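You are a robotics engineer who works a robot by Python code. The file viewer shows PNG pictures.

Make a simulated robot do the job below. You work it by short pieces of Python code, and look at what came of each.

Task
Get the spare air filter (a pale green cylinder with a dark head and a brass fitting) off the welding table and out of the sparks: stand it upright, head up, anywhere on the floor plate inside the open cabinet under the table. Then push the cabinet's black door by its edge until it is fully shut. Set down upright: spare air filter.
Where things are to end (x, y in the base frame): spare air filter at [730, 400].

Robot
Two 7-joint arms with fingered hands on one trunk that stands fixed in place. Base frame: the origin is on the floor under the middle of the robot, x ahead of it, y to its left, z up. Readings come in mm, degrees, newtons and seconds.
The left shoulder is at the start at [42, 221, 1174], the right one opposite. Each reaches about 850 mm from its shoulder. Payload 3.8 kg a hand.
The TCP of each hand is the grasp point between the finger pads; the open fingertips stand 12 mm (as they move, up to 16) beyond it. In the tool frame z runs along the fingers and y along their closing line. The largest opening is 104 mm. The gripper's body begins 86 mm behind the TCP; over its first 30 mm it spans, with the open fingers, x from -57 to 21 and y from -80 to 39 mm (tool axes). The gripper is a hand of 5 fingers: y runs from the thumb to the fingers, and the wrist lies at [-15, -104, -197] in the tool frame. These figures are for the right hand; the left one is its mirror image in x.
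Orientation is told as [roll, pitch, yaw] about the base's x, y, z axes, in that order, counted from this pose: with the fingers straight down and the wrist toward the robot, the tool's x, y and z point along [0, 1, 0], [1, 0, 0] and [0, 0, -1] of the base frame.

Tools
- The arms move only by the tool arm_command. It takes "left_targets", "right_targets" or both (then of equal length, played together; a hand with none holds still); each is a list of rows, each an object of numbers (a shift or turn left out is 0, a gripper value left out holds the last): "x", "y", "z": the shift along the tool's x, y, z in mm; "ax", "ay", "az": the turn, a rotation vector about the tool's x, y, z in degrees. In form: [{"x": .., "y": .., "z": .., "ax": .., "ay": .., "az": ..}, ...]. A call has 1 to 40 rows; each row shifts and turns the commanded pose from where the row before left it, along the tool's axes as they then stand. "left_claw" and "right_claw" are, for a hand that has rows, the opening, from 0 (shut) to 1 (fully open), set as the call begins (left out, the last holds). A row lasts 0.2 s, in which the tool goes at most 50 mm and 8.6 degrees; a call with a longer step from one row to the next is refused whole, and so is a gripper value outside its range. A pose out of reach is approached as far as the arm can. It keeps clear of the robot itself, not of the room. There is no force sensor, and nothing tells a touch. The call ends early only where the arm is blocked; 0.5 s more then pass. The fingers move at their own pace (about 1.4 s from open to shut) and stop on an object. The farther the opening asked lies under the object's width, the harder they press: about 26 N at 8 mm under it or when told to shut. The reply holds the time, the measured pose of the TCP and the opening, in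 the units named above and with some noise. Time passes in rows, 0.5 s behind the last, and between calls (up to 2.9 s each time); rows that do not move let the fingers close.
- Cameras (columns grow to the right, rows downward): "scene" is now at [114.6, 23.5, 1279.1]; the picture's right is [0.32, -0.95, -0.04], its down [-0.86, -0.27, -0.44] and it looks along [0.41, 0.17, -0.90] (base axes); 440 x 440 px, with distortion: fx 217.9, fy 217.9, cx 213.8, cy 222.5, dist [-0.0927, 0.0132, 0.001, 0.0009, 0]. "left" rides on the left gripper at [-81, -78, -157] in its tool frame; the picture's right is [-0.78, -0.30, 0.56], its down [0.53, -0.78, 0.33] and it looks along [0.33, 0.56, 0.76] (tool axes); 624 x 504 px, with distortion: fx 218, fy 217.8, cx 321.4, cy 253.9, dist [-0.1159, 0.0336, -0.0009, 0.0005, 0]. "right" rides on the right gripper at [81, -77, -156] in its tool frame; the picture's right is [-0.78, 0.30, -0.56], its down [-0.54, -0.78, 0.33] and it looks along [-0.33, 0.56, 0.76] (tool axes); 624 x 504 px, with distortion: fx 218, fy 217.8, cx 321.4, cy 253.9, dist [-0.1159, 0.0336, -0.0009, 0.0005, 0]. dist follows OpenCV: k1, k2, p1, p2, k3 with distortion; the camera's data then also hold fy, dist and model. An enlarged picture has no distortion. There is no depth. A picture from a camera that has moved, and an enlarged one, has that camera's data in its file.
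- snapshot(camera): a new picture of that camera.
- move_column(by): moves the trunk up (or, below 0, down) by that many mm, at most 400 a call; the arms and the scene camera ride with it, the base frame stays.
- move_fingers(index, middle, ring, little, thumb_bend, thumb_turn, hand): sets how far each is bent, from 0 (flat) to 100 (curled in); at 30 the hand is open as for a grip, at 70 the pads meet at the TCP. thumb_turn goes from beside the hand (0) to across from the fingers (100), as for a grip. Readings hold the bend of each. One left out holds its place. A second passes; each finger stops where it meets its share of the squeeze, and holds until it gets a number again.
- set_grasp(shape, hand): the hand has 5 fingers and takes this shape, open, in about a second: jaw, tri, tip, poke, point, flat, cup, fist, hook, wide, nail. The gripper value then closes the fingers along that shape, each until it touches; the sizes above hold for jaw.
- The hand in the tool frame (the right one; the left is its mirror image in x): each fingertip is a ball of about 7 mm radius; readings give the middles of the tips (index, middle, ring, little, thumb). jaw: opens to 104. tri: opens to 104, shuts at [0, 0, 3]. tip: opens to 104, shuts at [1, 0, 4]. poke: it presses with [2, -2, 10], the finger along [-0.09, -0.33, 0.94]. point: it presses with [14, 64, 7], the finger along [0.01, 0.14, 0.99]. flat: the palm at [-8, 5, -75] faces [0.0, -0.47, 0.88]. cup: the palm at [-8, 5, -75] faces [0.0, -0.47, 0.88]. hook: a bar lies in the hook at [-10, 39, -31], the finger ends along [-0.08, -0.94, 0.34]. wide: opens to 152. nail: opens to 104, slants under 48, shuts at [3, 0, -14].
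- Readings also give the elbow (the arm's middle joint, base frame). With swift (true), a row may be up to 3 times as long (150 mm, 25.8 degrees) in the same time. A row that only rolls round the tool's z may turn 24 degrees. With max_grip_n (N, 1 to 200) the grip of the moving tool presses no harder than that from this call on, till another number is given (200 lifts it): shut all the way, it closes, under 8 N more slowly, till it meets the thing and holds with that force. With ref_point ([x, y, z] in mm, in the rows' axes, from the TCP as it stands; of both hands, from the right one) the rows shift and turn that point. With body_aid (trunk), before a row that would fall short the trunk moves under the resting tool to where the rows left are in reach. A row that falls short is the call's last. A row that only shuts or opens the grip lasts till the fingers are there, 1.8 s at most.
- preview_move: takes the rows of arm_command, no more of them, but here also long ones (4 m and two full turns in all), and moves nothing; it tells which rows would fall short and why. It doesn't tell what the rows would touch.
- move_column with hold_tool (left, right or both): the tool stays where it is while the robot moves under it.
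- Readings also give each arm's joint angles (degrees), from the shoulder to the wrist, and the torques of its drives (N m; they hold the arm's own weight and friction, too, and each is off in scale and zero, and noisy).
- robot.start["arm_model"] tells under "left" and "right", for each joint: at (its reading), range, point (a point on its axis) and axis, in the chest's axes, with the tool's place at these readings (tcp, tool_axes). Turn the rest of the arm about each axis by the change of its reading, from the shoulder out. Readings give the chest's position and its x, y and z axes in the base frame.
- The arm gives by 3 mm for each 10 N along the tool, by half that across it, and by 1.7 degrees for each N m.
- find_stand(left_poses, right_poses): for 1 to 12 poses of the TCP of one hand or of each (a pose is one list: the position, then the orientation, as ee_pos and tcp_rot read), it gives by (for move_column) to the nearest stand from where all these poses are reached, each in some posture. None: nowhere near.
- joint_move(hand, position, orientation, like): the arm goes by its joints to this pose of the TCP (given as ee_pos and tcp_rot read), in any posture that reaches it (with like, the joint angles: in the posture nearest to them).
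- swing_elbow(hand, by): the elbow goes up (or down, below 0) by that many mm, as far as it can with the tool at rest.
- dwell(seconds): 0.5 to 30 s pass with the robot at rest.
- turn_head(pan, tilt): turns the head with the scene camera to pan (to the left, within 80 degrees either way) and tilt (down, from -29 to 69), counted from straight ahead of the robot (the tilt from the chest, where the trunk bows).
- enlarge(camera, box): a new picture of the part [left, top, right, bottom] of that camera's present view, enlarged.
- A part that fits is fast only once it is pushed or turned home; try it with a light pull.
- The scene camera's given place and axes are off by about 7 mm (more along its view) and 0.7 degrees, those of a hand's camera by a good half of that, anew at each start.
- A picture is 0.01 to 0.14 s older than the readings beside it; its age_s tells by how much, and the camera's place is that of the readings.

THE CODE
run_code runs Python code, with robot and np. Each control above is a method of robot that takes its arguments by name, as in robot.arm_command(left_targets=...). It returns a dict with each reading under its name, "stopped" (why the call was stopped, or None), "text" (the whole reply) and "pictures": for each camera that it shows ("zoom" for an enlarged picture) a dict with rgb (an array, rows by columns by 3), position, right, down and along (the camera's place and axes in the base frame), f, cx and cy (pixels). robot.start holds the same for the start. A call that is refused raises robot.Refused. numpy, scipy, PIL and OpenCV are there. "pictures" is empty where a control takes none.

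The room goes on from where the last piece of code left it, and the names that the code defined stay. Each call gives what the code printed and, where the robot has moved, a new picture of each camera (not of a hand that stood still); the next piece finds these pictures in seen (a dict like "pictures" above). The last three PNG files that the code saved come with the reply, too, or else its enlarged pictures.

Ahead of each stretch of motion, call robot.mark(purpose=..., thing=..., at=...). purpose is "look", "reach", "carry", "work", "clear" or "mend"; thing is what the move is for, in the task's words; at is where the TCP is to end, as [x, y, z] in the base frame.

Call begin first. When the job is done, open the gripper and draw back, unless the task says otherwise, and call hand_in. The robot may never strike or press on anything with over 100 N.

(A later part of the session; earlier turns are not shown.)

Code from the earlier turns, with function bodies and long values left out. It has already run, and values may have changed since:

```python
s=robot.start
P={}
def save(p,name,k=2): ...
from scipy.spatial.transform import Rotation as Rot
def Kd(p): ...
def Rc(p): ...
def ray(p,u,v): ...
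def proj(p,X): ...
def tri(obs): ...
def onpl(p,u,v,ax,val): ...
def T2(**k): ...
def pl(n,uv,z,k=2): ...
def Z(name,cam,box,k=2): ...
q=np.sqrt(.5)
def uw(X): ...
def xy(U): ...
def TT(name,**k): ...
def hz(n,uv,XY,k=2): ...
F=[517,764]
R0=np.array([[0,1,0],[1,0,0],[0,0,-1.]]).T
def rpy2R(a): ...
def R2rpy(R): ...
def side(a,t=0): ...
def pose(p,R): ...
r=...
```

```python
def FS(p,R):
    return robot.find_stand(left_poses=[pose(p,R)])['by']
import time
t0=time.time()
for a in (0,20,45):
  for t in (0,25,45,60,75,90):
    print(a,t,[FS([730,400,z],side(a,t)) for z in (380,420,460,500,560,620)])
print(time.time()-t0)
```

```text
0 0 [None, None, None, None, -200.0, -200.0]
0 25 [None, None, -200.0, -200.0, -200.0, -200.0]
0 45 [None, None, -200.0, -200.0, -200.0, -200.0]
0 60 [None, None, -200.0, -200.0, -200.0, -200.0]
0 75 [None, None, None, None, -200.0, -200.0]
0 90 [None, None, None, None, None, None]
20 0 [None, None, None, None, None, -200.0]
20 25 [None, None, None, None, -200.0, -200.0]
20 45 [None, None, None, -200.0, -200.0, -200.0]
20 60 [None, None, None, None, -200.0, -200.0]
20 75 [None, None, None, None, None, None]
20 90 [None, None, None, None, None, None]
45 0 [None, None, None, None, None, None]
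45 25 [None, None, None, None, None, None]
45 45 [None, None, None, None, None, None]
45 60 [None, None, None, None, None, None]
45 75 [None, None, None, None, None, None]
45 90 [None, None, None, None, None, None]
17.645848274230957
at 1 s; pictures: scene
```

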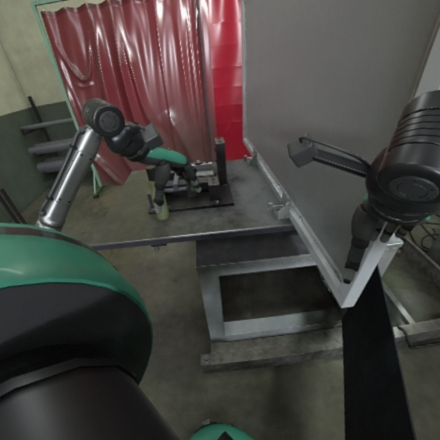

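```python
AM=s['arm_model']
last=dict(s)
def upd(r):
    for k,v in r.items():
        if k not in('pictures',): last[k]=v
    return r
def cur(h): return np.array(last[h+'_ee_pos'],float),rpy2R(last[h+'_tcp_rot'])
def chest(r=None):
    r=r or last; return np.array(r['chest position'],float),np.array(r['chest axes'],float).T
def fk(h,qd,ch=None):
    m=AM[h];c,C=ch or chest()
    R=np.eye(3);t=np.zeros(3);pts=[];axs=[]
    for i in range(7):
        p=np.array(m['point'][i]);a=np.array(m['axis'][i]);a=a/np.linalg.norm(a)
        pts.append(c+C@(R@p+t));axs.append(C@R@a)
        Ri=Rot.from_rotvec(a*np.radians(qd[i]-m['at'][i])).as_matrix()
        t=R@(p-Ri@p)+t;R=R@Ri
    return c+C@(R@np.array(m['tcp'])+t),C@R@np.array(m['tool_axes']).T,np.array(pts),np.array(axs)
for h in('left','right'):
    p,R,pts,_=fk(h,last[h+'_joint angles']);print(p,R2rpy(R));print(pts)
def rows_from(p0,R0_,poses):
    out=[]
    for p,R in poses:
        d=R0_.T@(np.array(p)-p0);a=Rot.from_matrix(R0_.T@R).as_rotvec(degrees=True)
        out.append(dict(x=float(d[0]),y=float(d[1]),z=float(d[2]),ax=float(a[0]),ay=float(a[1]),az=float(a[2])))
        p0=np.array(p,float);R0_=R
    return out
for pp,RR in (([517,764,950],side(20,40)),([517,764,950],side(0,40)),([730,400,410],side(-15,45)),([730,400,360],side(-15,45)),([700,390,360],side(-15,45))):
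    r=robot.preview_move(left_targets=rows_from(*cur('left'),[(pp,RR)]));print(pp,r['text'])
```

```text
[ 370.5  426.1 1067.4] [ 0.  -0.1 -0. ]
[[  43.1  152.4 1173.8]
 [  43.1  221.5 1173.8]
 [  33.3  295.3 1127.7]
 [  33.   479.8 1034.8]
 [ 115.3  485.8 1106.1]
 [ 265.8  441.1 1264.5]
 [ 298.9  441.1 1220.6]]
[ 426.5   64.1 1060.8] [0.  0.  0.1]
[[  43.2 -151.7 1173.7]
 [  43.4 -220.7 1173.7]
 [ 127.3 -245.3 1178.7]
 [ 330.9 -274.7 1196.8]
 [ 347.9 -169.4 1219.1]
 [ 322.2   48.7 1258.1]
 [ 355.3   48.8 1214.1]]
[517, 764, 950] every row is in reach
left fingertips at the last pose, as now bent (base frame): [[503.0, 821.0, 954.0], [493.0, 818.0, 940.0], [480.0, 814.0, 930.0], [458.0, 803.0, 930.0], [539.0, 709.0, 950.0]]
[517, 764, 950] every row is in reach
left fingertips at the last pose, as now bent (base frame): [[523.0, 822.0, 954.0], [513.0, 823.0, 940.0], [499.0, 824.0, 929.0], [475.0, 821.0, 930.0], [519.0, 705.0, 950.0]]
[730, 400, 410] left hand would fall short: row 1 (row 1: the arm is stretched; short by 209.0 mm and 24.0 degrees; the last pose is in reach with the trunk moved by -250.0 mm; with body_aid the robot looks for a place from which the rows are in reach)
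left fingertips at the last pose, as now bent (base frame): [[750.0, 454.0, 413.0], [740.0, 458.0, 400.0], [725.0, 463.0, 391.0], [701.0, 466.0, 394.0], [715.0, 342.0, 409.0]]
[730, 400, 360] left hand would fall short: row 1 (row 1: the arm is stretched; short by 251.0 mm and 27.0 degrees; the last pose is in reach with the trunk moved by -250.0 mm; with body_aid the robot looks for a place from which the rows are in reach)
left fingertips at the last pose, as now bent (base frame): [[750.0, 454.0, 363.0], [739.0, 458.0, 350.0], [725.0, 463.0, 341.0], [701.0, 466.0, 344.0], [715.0, 342.0, 359.0]]
[700, 390, 360] left hand would fall short: row 1 (row 1: the arm is stretched; short by 229.0 mm and 25.0 degrees; the last pose is in reach with the trunk moved by -250.0 mm; with body_aid the robot looks for a place from which the rows are in reach)
left fingertips at the last pose, as now bent (base frame): [[720.0, 444.0, 363.0], [709.0, 448.0, 350.0], [695.0, 453.0, 341.0], [671.0, 456.0, 344.0], [685.0, 332.0, 359.0]]
at 1 s; pictures: scene
```

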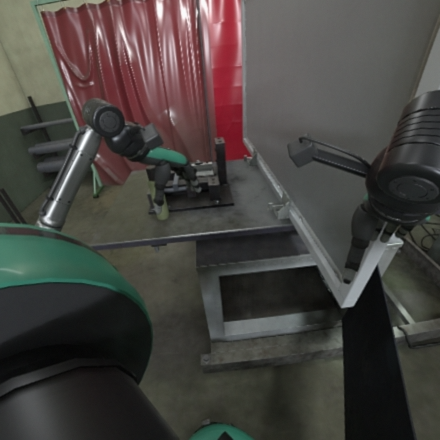

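```python
def okp(pp,RR):
    t=robot.preview_move(left_targets=rows_from(*cur('left'),[(pp,RR)]))['text']
    return ('every row is in reach' in t) or ('in reach with the trunk moved' in t),t
def wrist(pp,RR,h='left'): return np.array(pp)+RR@np.array([15 if h=='left' else -15,-104,-197.])
W=[]
for a,t,XY in ((-15,45,(730,400)),(-15,30,(730,400)),(0,35,(730,400)),(15,35,(730,400)),(-15,30,(850,350)),(-15,60,(500,350)),(15,40,(600,700)),(-50,40,(700,0))):
    lo,hi=100,700
    for i in range(7):
        m=(lo+hi)/2
        if okp([*XY,m],side(a,t))[0]: hi=m
        else: lo=m
    W.append(wrist([*XY,hi],side(a,t)));print(a,t,XY,hi,W[-1])
from scipy.optimize import least_squares
f=least_squares(lambda x:np.linalg.norm(np.array(W)-[x[0],221,x[1]],axis=1)-x[2],[200,900,620]);print(f.x,f.fun)
```

```text
-15 45 (730, 400) 278.125 [558.3 338.3 406.8]
-15 30 (730, 400) 301.5625 [531.  345.6 387.1]
0 35 (730, 400) 301.5625 [560.  296.  402.3]
15 35 (730, 400) 325.0 [592.7 255.6 425.7]
-15 30 (850, 350) 414.0625 [651.  295.6 499.6]
-15 60 (500, 350) 123.4375 [365.4 278.4 286.5]
15 40 (600, 700) 334.375 [471.8 558.  449.5]
-50 40 (700, 0) 273.4375 [517.1  56.1 388.6]
[153.1 875.5 629.5] [ 1.1  0.6 -0.9  0.4 -1.1 -0.8  0.3  0.4]
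at 1 s; pictures: scene
```

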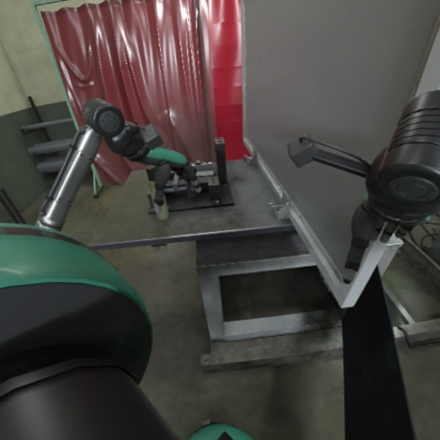

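```python
from scipy.interpolate import CubicSpline, PchipInterpolator
from scipy.spatial.transform import RotationSpline, Slerp
def palm(a,t,r=0):
    a=np.radians(a);t=np.radians(t)
    z=np.array([np.cos(a)*np.cos(t),np.sin(a)*np.cos(t),-np.sin(t)]);x=np.array([-np.sin(a),np.cos(a),0])
    return np.array([x,np.cross(z,x),z]).T@Rot.from_euler('z',r,degrees=True).as_matrix()
def path(wps,n=None,v=38,w=7,ease=True):
    ps=np.array([p for p,_ in wps],float);Rs=Rot.from_matrix([R for _,R in wps])
    seg=[max(np.linalg.norm(ps[i+1]-ps[i])/v,np.degrees((Rs[i].inv()*Rs[i+1]).magnitude())/w,1e-3) for i in range(len(ps)-1)]
    T=np.r_[0,np.cumsum(seg)]
    fp=PchipInterpolator(T,ps);fr=Slerp(T,Rs)
    n=n or int(np.ceil(T[-1]))+(2 if ease else 0)
    wt=np.ones(n)
    if ease and n>=5: wt[[0,-1]]=.35;wt[[1,-2]]=.75
    ts=np.minimum(np.cumsum(wt)/wt.sum()*T[-1],T[-1])
    return [(fp(t),fr(t).as_matrix()) for t in ts]
def chk(rows): return len(rows),max(np.linalg.norm([r['x'],r['y'],r['z']]) for r in rows),max(np.linalg.norm([r['ax'],r['ay'],r['az']]) for r in rows)
def ik(h,p,R,q0,ch=None,it=30,qref=None):
    qd=np.array(q0,float);rg=np.array(AM[h]['range'])
    for _ in range(it):
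        pp,RR,pts,axs=fk(h,qd,ch)
        e=np.r_[(p-pp)/200,Rot.from_matrix(R@RR.T).as_rotvec()]
        if np.linalg.norm(e)<1e-3: break
        J=np.r_[np.cross(axs,pp-pts).T/200,axs.T]
        dq=J.T@np.linalg.solve(J@J.T+1e-3*np.eye(6),e)
        qd=np.clip(qd+np.degrees(dq)*min(1,.3/np.abs(dq).max()),rg[:,0],rg[:,1])
    return qd,np.linalg.norm(e)*200,pts
def sim(h,poses,q0=None,ch=None,every=3):
    qd=q0 if q0 is not None else last[h+'_joint angles']
    for i,(p,R) in enumerate(poses):
        qd,e,pts=ik(h,p,R,qd,ch)
        if i%every==0 or i==len(poses)-1: print(i,np.round(p),'q',np.round(qd),'e%.1f'%e,'elb',np.round(pts[3]),'wr',np.round(pts[5]))
    return qd
RG=side(15,32);G=np.array([517,764,945.]);PRE=G-140*RG[:,2]
Lp=path([cur('left'),(PRE,RG)],n=20)
Rp=path([cur('right'),([385,-130,1020],palm(45,75)),([390,-350,950],palm(100,45))],n=20)
Lr=rows_from(*cur('left'),Lp);Rr=rows_from(*cur('right'),Rp);print(chk(Lr),chk(Rr))
sim('left',Lp);sim('right',Rp)
print(robot.preview_move(left_targets=Lr,right_targets=Rr)['text'])
for uv in ((780,742),(835,880),(870,775),(1025,965)):
    print([pl('r0',uv,z) for z in (0,400,700)])
print('base',[pl('r0',uv,150) for uv in ((492,850),(470,805),(400,770),(300,745),(210,770))])
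```

```text
(20, np.float64(17.1965057709688), np.float64(6.352437679546465)) (20, np.float64(26.879021720338724), np.float64(6.0107316347256665))
0 [ 370.  431. 1065.] q [ -6.  56.  50. 128.  70. -99.  12.] e0.0 elb [  30.  476. 1027.] wr [ 261.  446. 1260.]
3 [ 375.  478. 1058.] q [ -7.  47.  55. 127.  62. -94.  16.] e0.0 elb [ 16. 451. 993.] wr [ 238.  481. 1235.]
6 [ 380.  529. 1050.] q [ -7.  39.  58. 125.  53. -87.  22.] e0.0 elb [ 11. 426. 966.] wr [ 220.  511. 1205.]
9 [ 386.  579. 1042.] q [ -4.  34.  59. 122.  44. -80.  32.] e0.0 elb [ 15. 404. 946.] wr [ 213.  532. 1176.]
12 [ 391.  630. 1035.] q [  0.  29.  58. 118.  33. -74.  43.] e0.0 elb [ 32. 386. 931.] wr [ 217.  550. 1149.]
15 [ 397.  681. 1027.] q [  7.  26.  57. 112.  20. -68.  56.] e0.0 elb [ 62. 373. 923.] wr [ 233.  567. 1127.]
18 [ 402.  727. 1020.] q [ 15.  25.  55. 105.   6. -65.  70.] e0.0 elb [ 99. 365. 924.] wr [ 257.  584. 1112.]
19 [ 402.  733. 1019.] q [ 16.  24.  55. 104.   4. -65.  71.] e0.1 elb [104. 364. 925.] wr [ 260.  587. 1111.]
0 [ 423.   54. 1059.] q [  99.   19.  -79.  115. -120.  101.  -92.] e0.0 elb [ 328. -289. 1194.] wr [ 317.   34. 1255.]
3 [ 403.  -16. 1046.] q [  95.   42.  -77.  135. -123.   86. -106.] e0.0 elb [ 278. -396. 1173.] wr [ 291.  -73. 1231.]
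6 [ 388.  -89. 1030.] q [  87.   72.  -74.  144. -118.   59. -133.] e13.1 elb [ 161. -489. 1163.] wr [ 290. -189. 1202.]
9 [ 385. -158. 1013.] q [  86.   94.  -81.  140.  -82.   34. -172.] e59.3 elb [  54. -514. 1177.] wr [ 301. -296. 1168.]
12 [ 385. -224.  994.] q [ 170.  131. -147.  119.  -69.   75. -172.] e214.0 elb [  18. -456. 1000.] wr [ 320. -457. 1132.]
15 [ 387. -288.  973.] q [ 170.  147. -147.  101.  -74.  107. -172.] e334.8 elb [   0. -393.  940.] wr [ 300. -523.  984.]
18 [ 390. -343.  953.] q [ 170.  147. -147.   58.  -64.  115. -172.] e493.5 elb [   0. -393.  940.] wr [ 188. -621.  794.]
19 [ 390. -350.  950.] q [ 170.  147. -147.   42.  -62.  115. -172.] e557.1 elb [   0. -393.  940.] wr [ 116. -627.  739.]
right hand would fall short: row 7, 8, 9, 10, 11, 12, 13, 14, 15, 16, 17, 18, 19, 20 (row 7: joint 4 at its end (1 is at the shoulder); short by 20.0 mm and 5.0 degrees; another posture of the arm reaches the last pose; with body_aid the robot looks for a place from which the rows are in reach)
left fingertips at the last pose, as now bent (base frame): [[393.0, 791.0, 1024.0], [385.0, 790.0, 1009.0], [373.0, 788.0, 997.0], [350.0, 778.0, 994.0], [420.0, 677.0, 1019.0]]
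right fingertips at the last pose, as now bent (base frame): [[376.0, -308.0, 989.0], [393.0, -304.0, 989.0], [410.0, -303.0, 992.0], [427.0, -316.0, 1004.0], [397.0, -389.0, 907.0]]
[array([  692.9, -1266.9,     0. ]), array([ 579.7, -802.9,  400. ]), array([ 494.8, -454.8,  700. ])]
[array([  304. , -1683.6,     0. ]), array([  318.6, -1082.6,   400. ]), array([ 329.5, -631.8,  700. ])]
[array([  730.3, -1887.3,     0. ]), array([  604.8, -1219.4,   400. ]), array([ 510.7, -718.4,  700. ])]
[array([  235.4, -3244.5,     0. ]), array([  272.5, -2130.5,   400. ]), array([  300.4, -1295. ,   700. ])]
base [array([ 163.6, -277.9,  150. ]), array([ 228.9, -193.5,  150. ]), array([245.5, -28.8, 150. ]), array([225.9, 158.1, 150. ]), array([152. , 256.3, 150. ])]
at 1 s; pictures: scene
```

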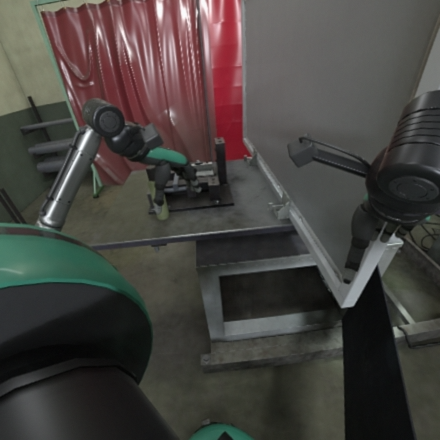

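```python
def chest_at(x,z,pit):
    return np.array([x,0,z]),Rot.from_euler('y',pit,degrees=True).as_matrix()
CH=chest_at(125,898,35)
HG=np.array([632,645.]);DL=592
def doorpt(th,r,z,off=0):
    t=np.radians(th);U=HG+r*np.array([-np.cos(t),-np.sin(t)])+off*np.array([np.sin(t),-np.cos(t)])
    return xy([U[0],U[1],z])
def torso_d(pts,tcp,ch):
    c,C=ch;S=np.vstack([np.linspace(pts[2],pts[3],4)[2:],np.linspace(pts[3],pts[5],6),np.linspace(pts[5],tcp,3)])
    Y=(S-c)@C;lo=np.array([-120,-130,-450]);hi=np.array([120,130,100])
    return np.linalg.norm(np.maximum(0,np.maximum(lo-Y,Y-hi)),axis=1).min()
# closed form posture family by swivel: sample numerically
rng=np.random.default_rng(0)
def sols(h,p,R,ch,n=30):
    rg=np.array(AM[h]['range']);out=[]
    for _ in range(n):
        qd,e,pts=ik(h,p,R,rng.uniform(rg[:,0]*.7+rg[:,1]*.3,rg[:,1]*.8+rg[:,0]*.2),ch,it=60)
        if e<1: out.append((np.minimum(qd-rg[:,0],rg[:,1]-qd).min(),torso_d(pts,p,ch),qd,pts[3]))
    return out
t0=time.time()
for th,a,t in ((72,95,35),(45,85,35),(20,70,35),(0,60,35)):
    p=doorpt(th,567,540,15);o=sols('right',p,palm(a,t),CH,25)
    print(th,p)
    for x in sorted(o,key=lambda x:-min(x[0]*3,x[1]))[:6]: print('   m%.0f d%.0f'%x[:2],np.round(x[2]),np.round(x[3]))
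print(time.time()-t0)
```

```text
72 [ 404.6 -261.6  540. ]
   m29 d306 [ 100.   77. -116.   87.    3.   86.   38.] [ 234. -500.  825.]
   m29 d306 [ 65.  78. -76.  87.  -5.  86.  45.] [ 209. -501.  802.]
   m28 d305 [ 54.  77. -62.  87.  -8.  87.  47.] [ 200. -500.  793.]
   m25 d293 [ 24.  66. -20.  87. -24.  90.  60.] [ 161. -483.  744.]
   m24 d289 [ 22.  63. -16.  87. -26.  91.  62.] [ 155. -479.  734.]
   m18 d267 [ 19.  52.  -2.  87. -38.  97.  71.] [ 136. -450.  693.]
45 [336.   -5.8 540. ]
   m22 d224 [ 10.  48. -27. 122. -47.  45.  67.] [  94. -428.  677.]
   m22 d192 [  2.  30. -14. 122. -66.  59.  79.] [  42. -363.  646.]
   m22 d186 [  1.  28. -12. 122. -68.  61.  79.] [  37. -354.  643.]
   m22 d243 [ 32.  63. -54. 122. -18.  36.  44.] [ 167. -469.  719.]
   m22 d230 [ 13.  52. -32. 122. -41.  43.  63.] [ 110. -440.  686.]
   m22 d241 [ 25.  60. -45. 122. -26.  37.  51.] [ 148. -462.  708.]
20 [382.8 235.2 540. ]
   m39 d158 [ 42.  18. -69. 105.  -6.   1.  18.] [ 201. -284.  592.]
   m39 d152 [ 39.  17. -66. 105. -65.   3.  75.] [ 189. -279.  589.]
   m39 d151 [ 39.  16. -66. 105. -68.   3.  78.] [ 187. -278.  589.]
   m39 d160 [ 42.  18. -70. 105.  22.   1.  -9.] [ 204. -285.  593.]
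   m39 d159 [ 42.  18. -69. 105.   6.   1.   7.] [ 202. -284.  592.]
   m39 d161 [ 43.  18. -70. 105.  38.   2. -25.] [ 206. -286.  593.]
0 [491.4 399.5 540. ]
   m6 d115 [ 69. -17. -86.  57. -91. -22. 126.] [ 312. -107.  653.]
   m6 d112 [ 67. -17. -82.  57.  85.  20. -54.] [ 303. -106.  648.]
   m5 d108 [  64.  -18.  -79.   57. -100.  -18.  127.] [ 295. -105.  644.]
   m3 d95 [ 57. -20. -69.  57.  58.  12. -44.] [267. -97. 633.]
   m1 d85 [ 52. -22. -63.  57.  33.   9. -27.] [249. -89. 630.]
2.939505100250244
at 1 s; pictures: none, as the robot has not moved
```

```python
PK=np.array([410,-345,925.]);RK=palm(90,42)
o=sols('right',PK,RK,None,30)
q0=np.array(last['right_joint angles'])
for x in sorted(o,key=lambda x:np.linalg.norm(x[2]-q0))[:8]: print('   m%.0f d%.0f'%x[:2],np.round(x[2]),np.round(x[3]))
qk=sorted(o,key=lambda x:np.linalg.norm(x[2]-q0))[0][2]
def handpts(h,p,R):
    sg=1 if h=='right' else -1
    L=[[a*sg,b,c] for a in(-58,24) for b in(-68,74) for c in(-129,11)]+[[81*sg+a,-77+b,-156+c] for a in(-25,25) for b in(-25,25) for c in(-25,15)]
    return p+np.array(L)@R.T
def box_d(X,lo,hi):
    U=np.array([uw(x) for x in X]);return np.linalg.norm(np.maximum(0,np.maximum(np.array(lo)-U,U-np.array(hi))),axis=1).min()
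DIV=([325,392,810],[375,1700,2200])
for t in np.linspace(0,1,9):
    p,R,pts,_=fk('right',q0+(qk-q0)*t);print(np.round(p),np.round(R2rpy(R)),'wr',np.round(pts[5]),'div %.0f'%box_d(handpts('right',p,R),*DIV))
```

```text
Traceback (most recent call last):
  File "code15", line 2, in <module>
    o=sols('right',PK,RK,None,30)
  File "code14", line 18, in sols
    if e<1: out.append((np.minimum(qd-rg[:,0],rg[:,1]-qd).min(),torso_d(pts,p,ch),qd,pts[3]))
                                                                ~~~~~~~^^^^^^^^^^
  File "code14", line 9, in torso_d
    c,C=ch;S=np.vstack([np.linspace(pts[2],pts[3],4)[2:],np.linspace(pts[3],pts[5],6),np.linspace(pts[5],tcp,3)])
    ^^^
TypeError: cannot unpack non-iterable NoneType object
at 1 s; pictures: none, as the robot has not moved
```

```python
o=sols('right',PK,RK,chest(),30)
q0=np.array(last['right_joint angles'])
for x in sorted(o,key=lambda x:np.linalg.norm(x[2]-q0))[:8]: print('   m%.0f d%.0f'%x[:2],np.round(x[2]),np.round(x[3]))
qk=sorted(o,key=lambda x:np.linalg.norm(x[2]-q0))[0][2]
def handpts(h,p,R):
    sg=1 if h=='right' else -1
    L=[[a*sg,b,c] for a in(-58,24) for b in(-68,74) for c in(-129,11)]+[[81*sg+a,-77+b,-156+c] for a in(-25,25) for b in(-25,25) for c in(-25,15)]
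    return p+np.array(L)@R.T
def box_d(X,lo,hi):
    U=np.array([uw(x) for x in X]);return np.linalg.norm(np.maximum(0,np.maximum(np.array(lo)-U,U-np.array(hi))),axis=1).min()
DIV=([325,392,810],[375,1700,2200])
for t in np.linspace(0,1,9):
    p,R,pts,_=fk('right',q0+(qk-q0)*t);print(np.round(p),np.round(R2rpy(R)),'wr',np.round(pts[5]),'div %.0f'%box_d(handpts('right',p,R),*DIV))
```

```text
m20 d301 [ 53.  74. -68.  68. -11.  95.  67.] [ 130. -493. 1108.]
   m20 d301 [ 52.  74. -66.  68. -11.  95.  67.] [ 129. -493. 1106.]
   m17 d292 [ 29.  66. -30.  68. -26.  98.  76.] [ 116. -482. 1062.]
   m16 d290 [ 27.  65. -25.  68. -28.  99.  78.] [ 115. -479. 1055.]
   m15 d287 [ 25.  63. -21.  68. -31. 100.  79.] [ 115. -476. 1047.]
   m15 d287 [ 25.  63. -21.  68. -31. 100.  79.] [ 114. -475. 1046.]
   m15 d285 [ 24.  62. -18.  68. -33. 100.  80.] [ 114. -473. 1041.]
   m12 d277 [ 22.  57.  -9.  68. -39. 103.  84.] [ 114. -462. 1023.]
[ 427.   64. 1061.] [0. 0. 0.] wr [ 322.   49. 1258.] div 33
[ 434.   27. 1018.] [  7.  21. -26.] wr [ 392.    4. 1236.] div 21
[437. -11. 983.] [ -1.  39. -60.] wr [ 451.  -54. 1202.] div 0
[438. -52. 954.] [ -27.   44. -107.] wr [ 494. -125. 1158.] div 56
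[ 437. -100.  931.] [ -47.   31. -149.] wr [ 520. -206. 1110.] div 91
[ 433. -153.  914.] [ -51.    8. -177.] wr [ 525. -293. 1062.] div 127
[ 426. -211.  906.] [-45. -16. 158.] wr [ 509. -384. 1021.] div 208
[ 418. -275.  909.] [-29. -36. 129.] wr [ 475. -475.  992.] div 241
[ 410. -345.  925.] [  0. -48.  90.] wr [ 425. -562.  979.] div 308
at 1 s; pictures: none, as the robot has not moved
```

```python
def mkfk(h):
    m=AM[h];Pn=np.array(m['point']);A=np.array(m['axis']);A=A/np.linalg.norm(A,axis=1)[:,None];at=np.array(m['at'])
    Ks=[np.array([[0,-a[2],a[1]],[a[2],0,-a[0]],[-a[1],a[0],0]]) for a in A];K2=[k@k for k in Ks];tc=np.array(m['tcp']);TA=np.array(m['tool_axes']).T
    def f(qd,ch):
        c,C=ch;R=C.copy();t=c.copy();pts=np.zeros((7,3));d=np.radians(qd-at)
        for i in range(7):
            pts[i]=R@Pn[i]+t;R=R@(np.eye(3)+np.sin(d[i])*Ks[i]+(1-np.cos(d[i]))*K2[i]);t=pts[i]-R@Pn[i]
        return R@tc+t,R@TA,pts
    return f
fr=mkfk('right');rg=np.array(AM['right']['range'])
ths=[70,55,40,25,12,0]
def res(x,ch=CH,verbose=False):
    Q=x[:-1].reshape(-1,7);zc=x[-1];r=[(Q[0]-q0)*.1];Rs=[]
    for k,th in enumerate(ths):
        p,R,pts=fr(Q[k],ch);n=np.array([np.cos(np.radians(45+th)),np.sin(np.radians(45+th)),0]);nt=R.T@n
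        ang=np.degrees(np.arccos(nt[2]));lim=50 if th>20 else 35
        td=torso_d(pts,p,ch);Rs.append(R)
        r+=[(p-doorpt(th,567,zc,20)),[max(0,ang-lim),max(0,115-td)*.5],np.maximum(0,rg[:,0]+14-Q[k])*2,np.maximum(0,Q[k]-rg[:,1]+14)*2]
        if k: r+=[(Q[k]-Q[k-1])*.15,(Rs[k]-Rs[k-1]).ravel()*8]
        if verbose: print(th,np.round(Q[k]),'ang %.0f td %.0f'%(ang,td),'az %.0f tilt %.0f'%(np.degrees(np.arctan2(R[1,2],R[0,2])),-np.degrees(np.arcsin(R[2,2]))),'x',np.round(R[:,0]*100),'y',np.round(R[:,1]*100),'wr',np.round(pts[5]))
    r.append([max(0,zc-590)]);return np.concatenate(r)
base=np.array([[54,77,-62,87,-8,87,47],[40,70,-55,110,-12,60,45],[32,60,-54,122,-18,36,44],[40,30,-65,110,-18,10,30],[50,5,-75,90,-18,10,30],[69,-10,-86,57,-18,10,30]],float)
outs=[]
for d5,d7 in ((0,0),(0,-90),(-40,-150),(-80,-180)):
    Q=base.copy();Q[:,4]+=d5;Q[:,6]+=d7
    f=least_squares(res,np.r_[Q.ravel(),540],max_nfev=60);print('cost',f.cost,'z',f.x[-1]);res(f.x,verbose=True);outs.append(f.x)
```

```text
cost 118.21276848437664 z 590.238594080358
70 [ 96.  75. -80. 107. -67. 101. -76.] ang 23 td 302 az 129 tilt 18 x [ 76.  40. -52.] y [-26. -54. -80.] wr [ 532. -343.  742.]
55 [ 92.  65. -83. 117. -60.  87. -63.] ang 27 td 239 az 127 tilt 6 x [ 71.  45. -53.] y [-37. -40. -84.] wr [ 493. -232.  708.]
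40 [ 88.  46. -85. 115. -60.  68. -52.] ang 34 td 230 az 119 tilt -3 x [ 74.  43. -52.] y [-47. -22. -85.] wr [ 470. -118.  679.]
25 [ 87.  26. -88. 103. -63.  48. -43.] ang 37 td 214 az 106 tilt -9 x [ 80.  32. -50.] y [-53.  -1. -85.] wr [460.  -6. 655.]
12 [ 86.   8. -89.  87. -66.  30. -37.] ang 35 td 176 az 90 tilt -13 x [ 86.  12. -50.] y [-52.  20. -83.] wr [458.  87. 639.]
0 [ 86. -11. -90.  64. -69.  14. -32.] ang 33 td 138 az 74 tilt -16 x [ 88. -11. -46.] y [-40.  37. -84.] wr [463. 175. 630.]
cost 118.31797109861742 z 590.2484038446493
70 [ 96.  74. -81. 106. -65. 101. -78.] ang 21 td 301 az 129 tilt 16 x [ 75.  41. -52.] y [-28. -52. -81.] wr [ 534. -349.  736.]
55 [ 92.  65. -84. 116. -58.  86. -65.] ang 27 td 239 az 126 tilt 4 x [ 70.  47. -53.] y [-40. -36. -84.] wr [ 496. -237.  700.]
40 [ 89.  46. -87. 114. -57.  67. -55.] ang 34 td 230 az 119 tilt -5 x [ 72.  45. -53.] y [-50. -19. -85.] wr [ 472. -121.  670.]
25 [ 87.  26. -89. 102. -58.  47. -47.] ang 37 td 214 az 106 tilt -11 x [ 79.  33. -52.] y [-55.   1. -83.] wr [462.  -8. 648.]
12 [ 86.   8. -90.  86. -61.  29. -40.] ang 35 td 176 az 90 tilt -14 x [ 84.  13. -52.] y [-54.  22. -82.] wr [458.  86. 634.]
0 [ 87. -11. -91.  64. -64.  14. -36.] ang 32 td 138 az 73 tilt -17 x [ 87. -11. -49.] y [-42.  38. -82.] wr [463. 174. 628.]
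cost 118.23051948171248 z 590.2422010511374
70 [ 96.  74. -80. 107. -66. 101. -77.] ang 22 td 302 az 129 tilt 17 x [ 75.  41. -52.] y [-27. -53. -81.] wr [ 533. -346.  739.]
55 [ 92.  65. -83. 116. -59.  86. -64.] ang 27 td 239 az 126 tilt 5 x [ 71.  46. -53.] y [-39. -38. -84.] wr [ 494. -234.  704.]
40 [ 89.  46. -86. 115. -58.  67. -53.] ang 34 td 230 az 119 tilt -4 x [ 73.  44. -52.] y [-49. -20. -85.] wr [ 471. -120.  674.]
25 [ 87.  26. -88. 103. -61.  48. -45.] ang 37 td 214 az 106 tilt -10 x [ 80.  32. -51.] y [-54.   0. -84.] wr [461.  -7. 651.]
12 [ 86.   8. -89.  87. -63.  29. -39.] ang 35 td 176 az 90 tilt -14 x [ 85.  12. -51.] y [-53.  21. -82.] wr [458.  86. 636.]
0 [ 86. -11. -90.  64. -67.  14. -34.] ang 33 td 138 az 73 tilt -17 x [ 87. -11. -48.] y [-40.  38. -83.] wr [462. 175. 629.]
cost 118.39368694491239 z 590.2486304234292
70 [ 96.  74. -81. 105. -65. 101. -79.] ang 20 td 301 az 129 tilt 15 x [ 74.  42. -52.] y [-28. -50. -82.] wr [ 535. -351.  734.]
55 [ 92.  65. -84. 115. -57.  86. -66.] ang 26 td 239 az 126 tilt 3 x [ 70.  48. -53.] y [-41. -35. -84.] wr [ 496. -238.  697.]
40 [ 89.  46. -87. 113. -55.  67. -56.] ang 34 td 230 az 119 tilt -6 x [ 72.  45. -53.] y [-51. -18. -84.] wr [ 472. -122.  666.]
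25 [ 87.  26. -89. 102. -57.  47. -48.] ang 37 td 214 az 106 tilt -12 x [ 79.  33. -52.] y [-56.   2. -83.] wr [462.  -9. 644.]
12 [ 86.   8. -90.  86. -59.  29. -42.] ang 35 td 176 az 89 tilt -15 x [ 84.  13. -53.] y [-54.  23. -81.] wr [458.  85. 631.]
0 [ 86. -11. -91.  64. -62.  14. -38.] ang 32 td 138 az 73 tilt -17 x [ 86. -11. -49.] y [-42.  39. -82.] wr [462. 174. 627.]
at 1 s; pictures: none, as the robot has not moved
```

```python
def doorR(th): return palm(np.interp(th,[0,30,70],[62,95,120]),np.interp(th,[0,70],[-5,15]),-150)
arc=[(doorpt(th,567,570,20),doorR(th)) for th in np.linspace(75,0,26)]
sim('right',arc,outs[0][:7],CH,4)
PK=np.array([420,-340,900.]);RK=palm(118,25,-150)
Rp=path([cur('right'),([405,-60,1025],Slerp([0,1],Rot.from_matrix([cur('right')[1],RK]))(.35).as_matrix()),(PK,RK)],n=18)
Lp=path([cur('left'),(PRE,RG)],n=18)
Lr=rows_from(*cur('left'),Lp);Rr=rows_from(*cur('right'),Rp);print(chk(Lr),chk(Rr))
sim('right',Rp,every=2)
print([round(box_d(handpts('right',p,R),*DIV)) for p,R in Rp])
print(robot.preview_move(left_targets=Lr,right_targets=Rr)['text'])
```

```text
0 [ 422. -292.  570.] q [ 94.  77. -80.  97. -64.  98. -85.] e0.1 elb [ 241. -499.  830.] wr [ 538. -415.  716.]
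4 [ 370. -185.  570.] q [ 90.  79. -82. 117. -62.  83. -68.] e0.0 elb [ 231. -502.  830.] wr [ 479. -322.  710.]
8 [341. -70. 570.] q [ 87.  71. -84. 128. -67.  65. -50.] e0.0 elb [ 258. -487.  801.] wr [ 434. -227.  699.]
12 [337.  49. 570.] q [ 86.  53. -88. 128. -79.  51. -28.] e0.0 elb [ 314. -436.  750.] wr [ 410. -127.  689.]
16 [358. 165. 570.] q [ 86.  32. -90. 118. -94.  40.  -6.] e0.0 elb [ 362. -351.  710.] wr [403. -26. 677.]
20 [402. 275. 570.] q [  83.   12.  -89.  102. -116.   33.   18.] e0.0 elb [ 375. -255.  681.] wr [401.  73. 666.]
24 [468. 374. 570.] q [  78.   -8.  -84.   77. -133.   28.   29.] e0.0 elb [ 356. -151.  671.] wr [419. 172. 654.]
25 [488. 396. 570.] q [  78.  -14.  -82.   69. -135.   26.   30.] e0.0 elb [ 349. -123.  676.] wr [426. 196. 650.]
(18, np.float64(19.31953117479221), np.float64(7.136689244922579)) (18, np.float64(32.338742525191236), np.float64(6.683407469880492))
0 [ 424.   56. 1059.] q [  99.   17.  -78.  113. -119.  103.  -90.] e0.1 elb [ 330. -280. 1195.] wr [ 324.   42. 1259.]
2 [ 415.   20. 1050.] q [  96.   23.  -75.  114. -113.  106.  -84.] e0.0 elb [ 324. -307. 1181.] wr [ 340.   12. 1261.]
4 [ 407.  -24. 1037.] q [  93.   30.  -72.  116. -106.  109.  -79.] e0.0 elb [ 310. -342. 1165.] wr [ 364.  -30. 1256.]
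6 [ 405.  -70. 1021.] q [  89.   38.  -69.  115. -100.  109.  -76.] e0.0 elb [ 289. -379. 1150.] wr [ 393.  -81. 1245.]
8 [ 405. -119. 1003.] q [ 84.  46. -68. 113. -94. 109. -75.] e0.0 elb [ 262. -413. 1138.] wr [ 423. -140. 1225.]
10 [ 406. -170.  982.] q [ 80.  54. -67. 109. -88. 108. -75.] e0.0 elb [ 232. -441. 1130.] wr [ 452. -206. 1198.]
12 [ 408. -223.  958.] q [ 76.  60. -66. 102. -84. 108. -77.] e0.0 elb [ 206. -460. 1126.] wr [ 478. -279. 1163.]
14 [ 413. -279.  931.] q [ 73.  63. -67.  90. -80. 108. -81.] e0.0 elb [ 191. -469. 1121.] wr [ 500. -356. 1122.]
16 [ 419. -330.  905.] q [ 70.  63. -69.  76. -77. 111. -85.] e0.0 elb [ 191. -467. 1114.] wr [ 516. -428. 1081.]
17 [ 420. -340.  900.] q [ 70.  62. -69.  73. -77. 111. -86.] e0.0 elb [ 193. -465. 1111.] wr [ 519. -443. 1072.]
[24, 5, 15, 35, 61, 40, 45, 57, 73, 90, 120, 157, 199, 236, 258, 282, 303, 313]
every row is in reach
left fingertips at the last pose, as now bent (base frame): [[393.0, 791.0, 1024.0], [385.0, 790.0, 1009.0], [373.0, 787.0, 997.0], [350.0, 778.0, 994.0], [420.0, 677.0, 1019.0]]
right fingertips at the last pose, as now bent (base frame): [[408.0, -368.0, 850.0], [393.0, -372.0, 857.0], [380.0, -379.0, 866.0], [376.0, -396.0, 883.0], [435.0, -305.0, 945.0]]
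at 1 s; pictures: scene
```

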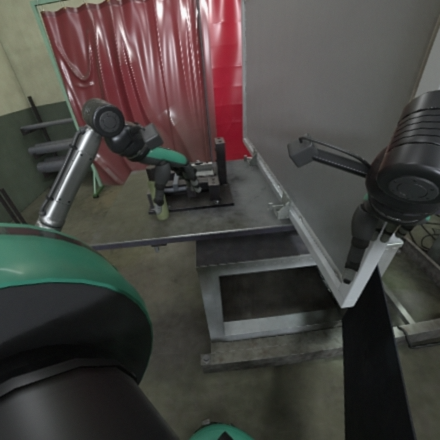

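```python
PK=np.array([415,-340,905.]);RK=palm(112,28,-150)
sl=Slerp([0,1],Rot.from_matrix([cur('right')[1],RK]))
Rp=path([cur('right'),([392,-20,1045],sl(.12).as_matrix()),([385,-120,1010],sl(.42).as_matrix()),(PK,RK)],n=18)
Lr=rows_from(*cur('left'),Lp);Rr=rows_from(*cur('right'),Rp);print(chk(Lr),chk(Rr))
cl=[round(box_d(handpts('right',p,R),*DIV)) for p,R in Rp];print(cl)
t=robot.preview_move(left_targets=Lr,right_targets=Rr)['text'];print(t)
def show(r,hs=('left','right')):
    upd(r);print('t',r['time_s'],'stopped',r['stopped'])
    for h in hs: print(h,r[h+'_ee_pos'],r[h+'_tcp_rot'],'w',r[h+'_grip_width'],'q',r[h+'_joint angles'],'elb',r[h+'_elbow'],'tq',r[h+'_joint torques'])
    print('chest',r['chest position'],r['chest axes'],r['trunk travel left (down, up)'])
if 'every row is in reach' in t and min(cl)>=20:
    robot.mark(purpose='reach',thing='spare air filter',at=[float(v) for v in PRE])
    r=robot.arm_command(left_targets=Lr,right_targets=Rr,left_claw=1.0,right_claw=0.05);show(r)
```

```text
(18, np.float64(19.31953117479221), np.float64(7.136689244922579)) (18, np.float64(36.08763999026094), np.float64(7.093756502002309))
[23, 21, 54, 78, 87, 79, 85, 95, 109, 123, 147, 181, 220, 249, 267, 288, 306, 315]
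every row is in reach
left fingertips at the last pose, as now bent (base frame): [[393.0, 791.0, 1024.0], [385.0, 790.0, 1009.0], [373.0, 787.0, 997.0], [350.0, 778.0, 994.0], [420.0, 677.0, 1019.0]]
right fingertips at the last pose, as now bent (base frame): [[401.0, -369.0, 857.0], [385.0, -371.0, 863.0], [371.0, -376.0, 872.0], [365.0, -392.0, 889.0], [432.0, -305.0, 949.0]]
t 5.5 stopped None
left [404.5, 734.4, 1018.8] [-57.8, -0.1, 104.7] w 103.7 q [17.2, 24.6, 55.0, 103.5, 4.2, -64.7, 70.7] elb [106.6, 367.5, 924.0] tq [6.32, 10.91, 0.93, 6.3, -0.06, 1.31, -0.09]
right [413.8, -339.4, 902.0] [-42.8, 50.0, -118.5] w 4.7 q [78.9, 67.9, -81.5, 79.7, -70.8, 103.8, -79.0] elb [172.8, -478.9, 1135.7] tq [14.11, 5.71, 7.3, 0.98, 0.23, 0.78, 0.01]
chest [3.8, 0.5, 1177.5] [[0.9935, 0.0, -0.1134], [0.0, 1.0, -0.0001], [0.1134, 0.0001, 0.9935]] [-250.0, 206.0]
at 6 s; pictures: scene, right, left
```

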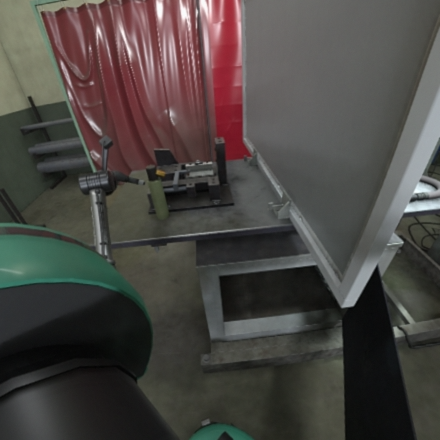

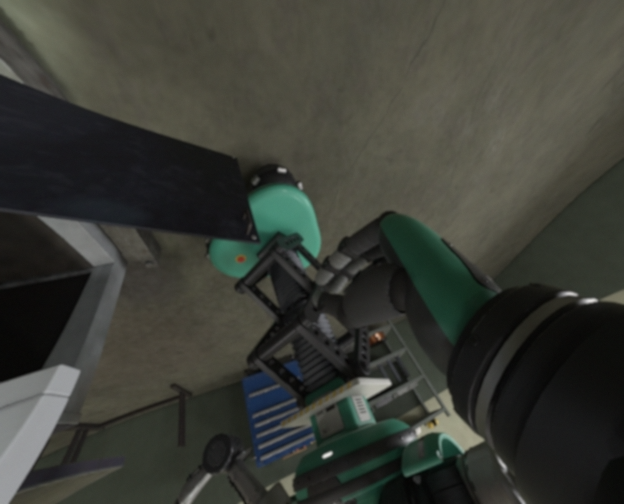

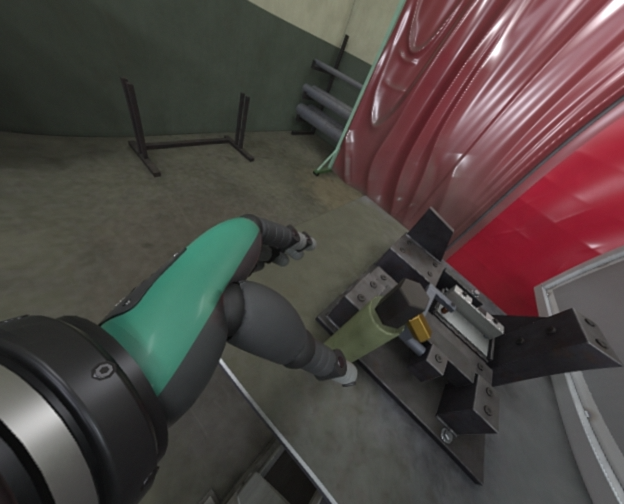

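```python
P['s2']=seen['scene'];P['l2']=seen['left'];P['r2']=seen['right']
Z('f1','scene',[125,155,195,225]);Z('f2','left',[305,255,455,385]);Z('d1','right',[170,130,370,300])
```

```text
at 6 s; pictures: f1.png, f2.png, d1.png
```

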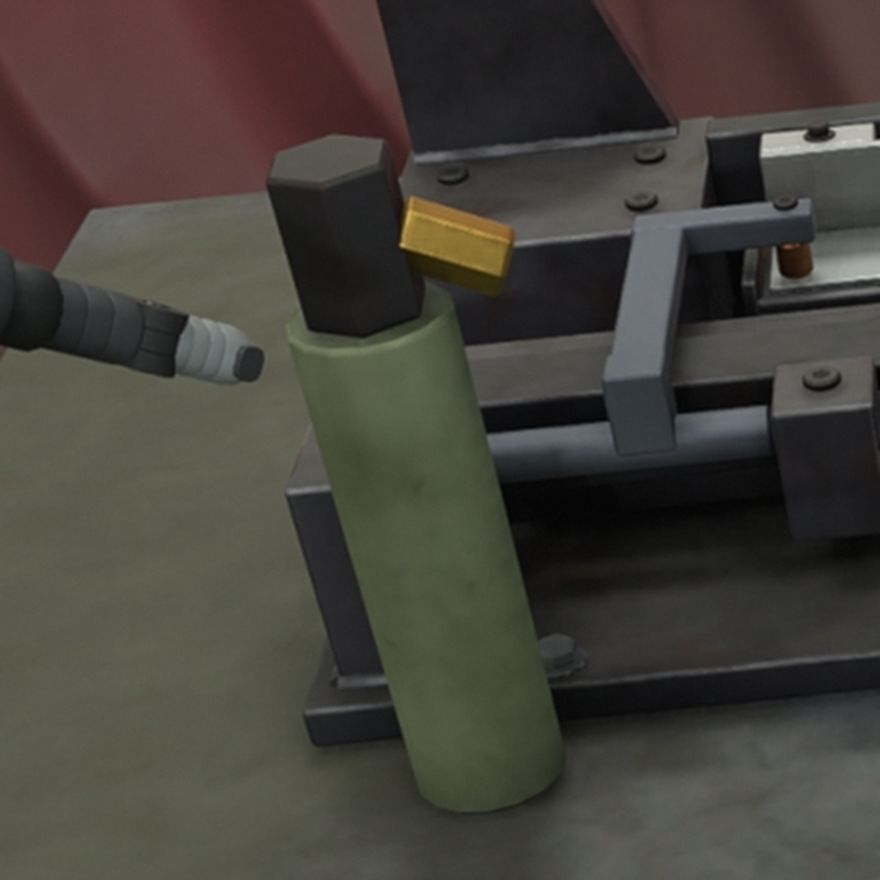

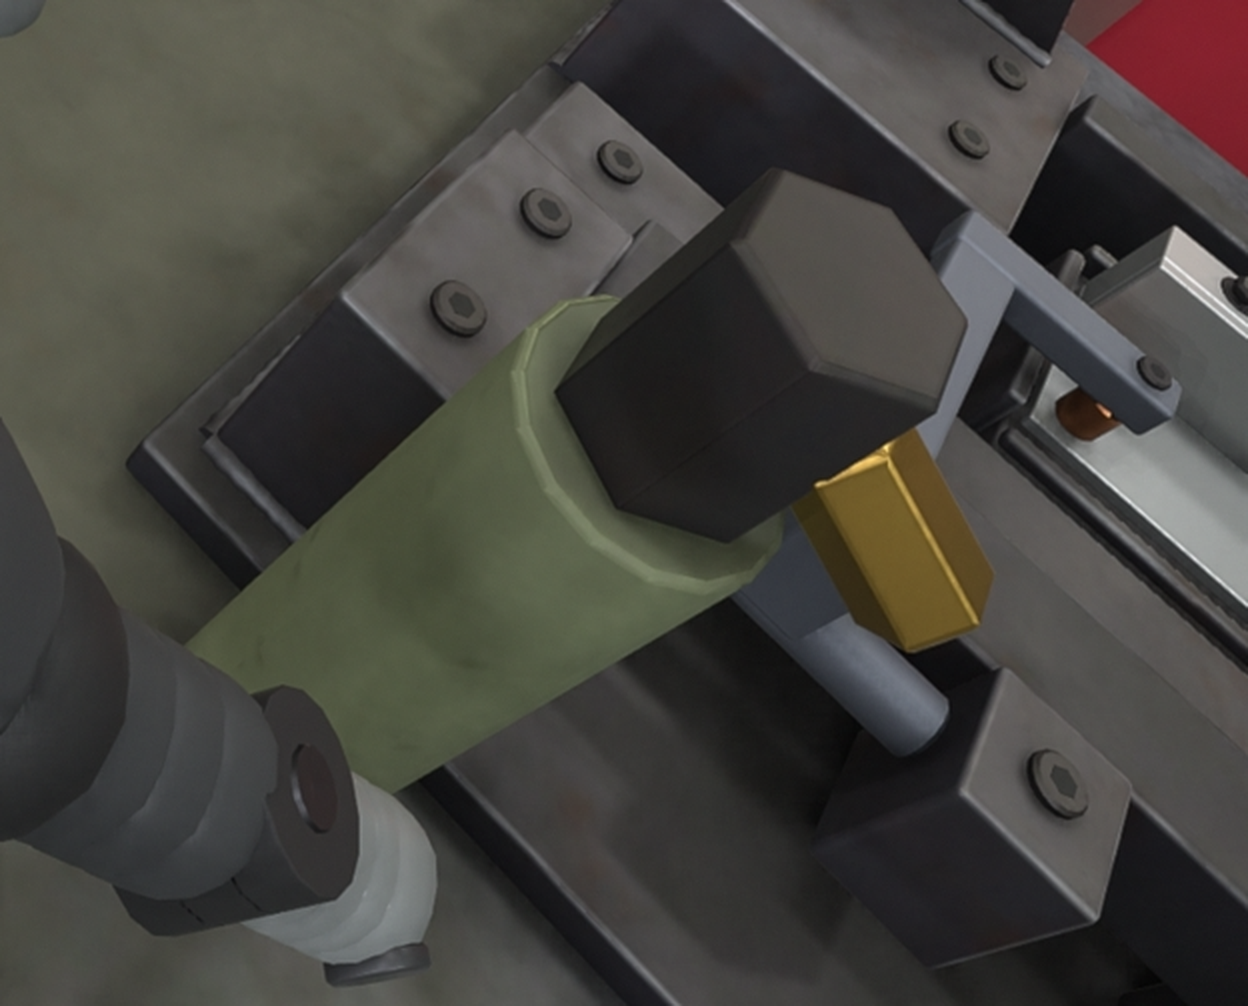

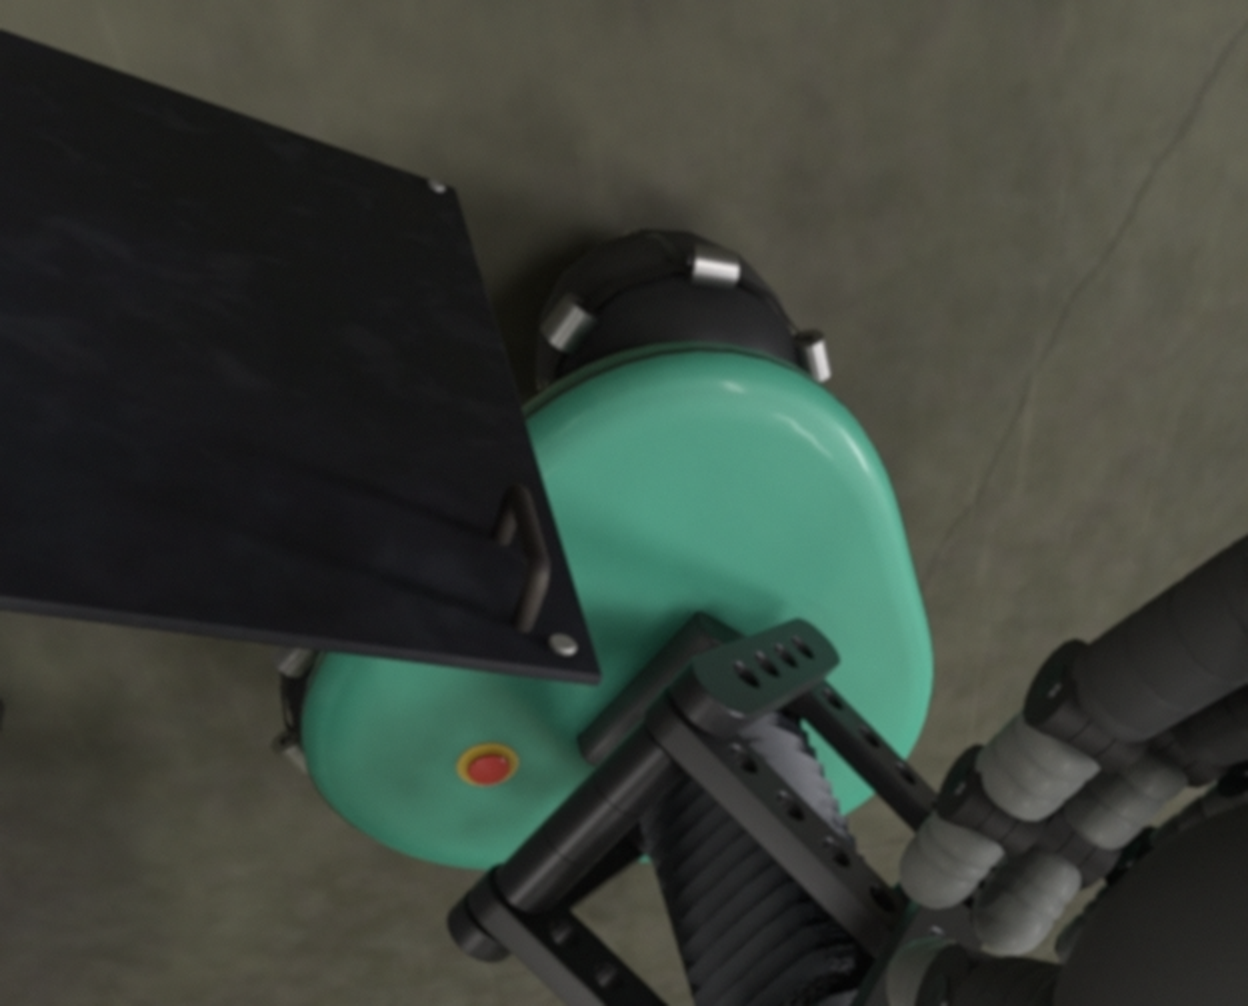

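```python
CAM={}
for n in P:
    CAM[n]=None
CAM.update(s0='s',s1='s',s2='s',z1='s',z2='s',z4='s',z5='s',z6='s',f1='s',l0='l',l2='l',z7='l',f2='l',r0='r',r2='r',z3='r',z8='r',z9='r',d1='r')
OBS=dict(
 bolt=dict(z5=(76,660),z7=(644,902),z8=(165,783),s0=(320,511)),
 beamb=dict(z5=(51,643),z7=(613,919),z8=(104,767)),
 beamf=dict(z5=(53,697),z7=(674,943),z8=(116,845)),
 oTL=dict(z5=(136,276),z7=(433,661),z8=(104,289)),
 oBL=dict(z5=(162,550),z7=(579,765),z8=(343,617)),
 cTL=dict(z5=(33,234),z7=(354,770)),
 sillbR=dict(z5=(686,430),z7=(652,212)),
 sillfR=dict(z5=(711,490),z7=(726,214)),
 div=dict(z5=(706,432),z9=(553,222),l0=(1113,284)),
 dbo=dict(s0=(570,583),z9=(438,781),d1=(455,188)),
 dto=dict(s0=(654,537),z9=(762,908),d1=(598,680)),
 plate=dict(s1=(467,406),s0=(270,184),z7=(30,374),r0=(228,111)),
 hA=dict(f2=(775,170),f1=(275,153)),hB=dict(f2=(890,207),f1=(335,135)),hC=dict(f2=(967,322),f1=(385,140)),
 hD=dict(f2=(935,410),f1=(387,168)),hE=dict(f2=(815,367),f1=(322,185)),hF=dict(f2=(735,245),f1=(268,180)),
 hE2=dict(f2=(620,507),f1=(360,337)),hF2=dict(f2=(557,390),f1=(308,330)),hD2=dict(f2=(727,542),f1=(422,316)),
 j1=dict(f2=(1008,70),f1=(650,152)),j2=dict(f2=(969,138),f1=(641,200)),j3=dict(f2=(1155,371),f1=(786,201)),j4=dict(f2=(1058,781),f1=(822,377)),
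 j5=dict(f2=(343,296),f1=(288,492)),j6=dict(f2=(143,446),f1=(305,714)),j7=dict(f2=(127,465),f1=(314,745)),
 brass=dict(f2=(978,625),f1=(505,278)))
def tipw(h,i,r=None):
    r=r or last;return np.array(r[h+'_ee_pos'])+rpy2R(r[h+'_tcp_rot'])@np.array(r[h+'_fingertips'][i])
KNOWN=[('f1',(236,354),tipw('left',4),1.5),('z4',(378,672),tipw('left',4,s),1.5),('z4',(806,447),tipw('left',0,s),1.5)]
CE={c:np.zeros(6) for c in 'slr'}
def corr(n,ce=None):
    e=(ce or CE)[CAM[n]];p=dict(P[n]);R=Rc(p);U,_,V=np.linalg.svd(R);R=U@V
    p['position']=np.array(p['position'])+R@e[:3];R=R@Rot.from_rotvec(np.radians(e[3:])).as_matrix()
    p['right'],p['down'],p['along']=R.T;return p
def px(uv): return (uv[0]+.5)/2-.5,(uv[1]+.5)/2-.5
def BA(extra=None,verbose=True):
    global CE,PT
    names=list(OBS);X0=[tri([(corr(n),*px(uv)) for n,uv in OBS[k].items()])[0] for k in names]
    loc={}
    for k in names:
        for n,uv in OBS[k].items(): loc[k,n]=Rc(P[n]).T@ray(P[n],*px(uv))[1]
    sig={'s':[4,4,7,.45,.45,.45],'l':[2.5,2.5,4,.28,.28,.28],'r':[2.5,2.5,4,.28,.28,.28]}
    used=set(n for k in names for n in OBS[k])|set(k[0] for k in KNOWN)
    def f(x):
        ce={c:x[6*i:6*i+6] for i,c in enumerate('slr')};X=x[18:].reshape(-1,3);r=[ce[c]/sig[c] for c in 'slr']
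        cp={n:corr(n,ce) for n in used};cR={n:Rc(cp[n]) for n in used}
        for k,Xk in zip(names,X):
            for n in OBS[k]:
                v=cR[n].T@(Xk-cp[n]['position']);D=np.linalg.norm(v);r.append((v/D-loc[k,n])/np.hypot(max(.8/P[n]['f'],.0012),.8/D))
        for n,uv,Xk,sg in KNOWN:
            o,d=ray(cp[n],*px(uv));r.append(np.cross(Xk-o,d)/sg)
        if extra: r.append(extra(dict(zip(names,X))))
        return np.concatenate(r)
    o=least_squares(f,np.r_[np.concatenate([CE[c] for c in 'slr']),np.ravel(X0)],loss='soft_l1')
    CE={c:o.x[6*i:6*i+6] for i,c in enumerate('slr')};PT=dict(zip(names,o.x[18:].reshape(-1,3)))
    print('cost',o.cost,{c:np.round(CE[c],2).tolist() for c in CE})
    if verbose:
        for k in names: print(k,PT[k],uw(PT[k]),tri([(corr(n),*px(uv)) for n,uv in OBS[k].items()])[1])
def ex(X): return np.r_[(X['oTL']-X['oBL'])[:2]/2,(X['dbo']-X['dto'])[:2]/2,(X['hE']-X['hE2'])[:2]/1,(X['oBL'][2]-X['sillfR'][2])/8,(X['j6'][2]-X['plate'][2])/2]
BA(ex)
hc=np.mean([PT['h'+c] for c in 'ABCDEF'],axis=0);print('head top centre',hc)
```

```text
cost 25.103710873948856 {'s': [-4.77, 9.7, -6.02, 0.1, 0.18, 0.49], 'l': [0.09, -2.23, 7.66, -0.06, -0.04, -0.01], 'r': [-2.39, 3.51, -9.81, -0.36, -0.26, -0.18]}
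bolt [354.9 459.6 126.3] [-74.  575.9 126.3] [3.7 3.1 2.3 8.8]
beamb [351.5 494.2 120.2] [-100.9  597.9  120.2] [0.2 0.4 0.3]
beamf [313.7 454.7 124.3] [-99.7 543.3 124.3] [0.6 0.5 0.7]
oTL [485.  435.7 668.9] [ 34.9 651.  668.9] [0.9 0.6 0.4]
oBL [484.1 436.1 196.8] [ 33.9 650.7 196.8] [1.1 2.1 1. ]
cTL [431.9 491.6 730.6] [-42.2 653.1 730.6] [0.1 0.1]
sillbR [990.5  40.3 190.3] [671.9 728.9 190.3] [0.1 0.1]
sillfR [925.8  -4.2 199.4] [657.6 651.7 199.4] [1.3 1.3]
div [516.8  43.5 801.3] [334.7 396.2 801.3] [0.4 0.7 1. ]
dbo [ 337.7 -216.6  204.5] [391.9  85.6 204.5] [2.8 1.1 1.9]
dto [ 337.6 -216.5  670.4] [391.7  85.6 670.4] [1.6 1.6 0.4]
plate [744.5 557.4 815.6] [132.3 920.6 815.6] [2.  1.1 1.8 1.5]
hA [ 499.2  768.4 1026.2] [-190.4  896.3 1026.2] [0.6 0.6]
hB [ 519.3  765.6 1025.9] [-174.2  908.6 1025.9] [0.1 0.1]
hC [ 524.1  746.6 1026.4] [-157.3  898.5 1026.4] [0.2 0.2]
hD [ 514.   733.  1023.9] [-154.8  881.8 1023.9] [0.4 0.4]
hE [ 493.4  736.  1025.5] [-171.5  869.4 1025.5] [0.4 0.4]
hF [ 486.6  753.5 1025.8] [-188.8  876.9 1025.8] [0.4 0.4]
hE2 [493.4 736.2 978.2] [-171.7  869.4  978.2] [0.5 0.5]
hF2 [487.6 755.5 977.6] [-189.5  879.   977.6] [0.3 0.3]
hD2 [513.5 733.  977.1] [-155.2  881.4  977.1] [0. 0.]
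j1 [774.2 953.8 890. ] [-127.  1221.9  890. ] [0.2 0.2]
j2 [738.7 918.2 889.7] [-126.9 1171.6  889.7] [0.1 0.1]
j3 [739.9 827.1 908.7] [ -61.6 1108.   908.7] [0.1 0.1]
j4 [658.8 724.6 895.7] [-46.5 978.2 895.7] [0.1 0.1]
j5 [498.7 820.9 895.6] [-227.8  933.1  895.6] [0.1 0.1]
j6 [479.5 819.  815.8] [-240.1  918.1  815.8] [0. 0.]
j7 [479.8 819.8 802.4] [-240.4  918.9  802.4] [0.2 0.2]
brass [538.  715.6 994.7] [-125.6  886.4  994.7] [5.1 5.1]
head top centre [ 506.1  750.5 1025.6]
at 6 s; pictures: none, as the robot has not moved
```

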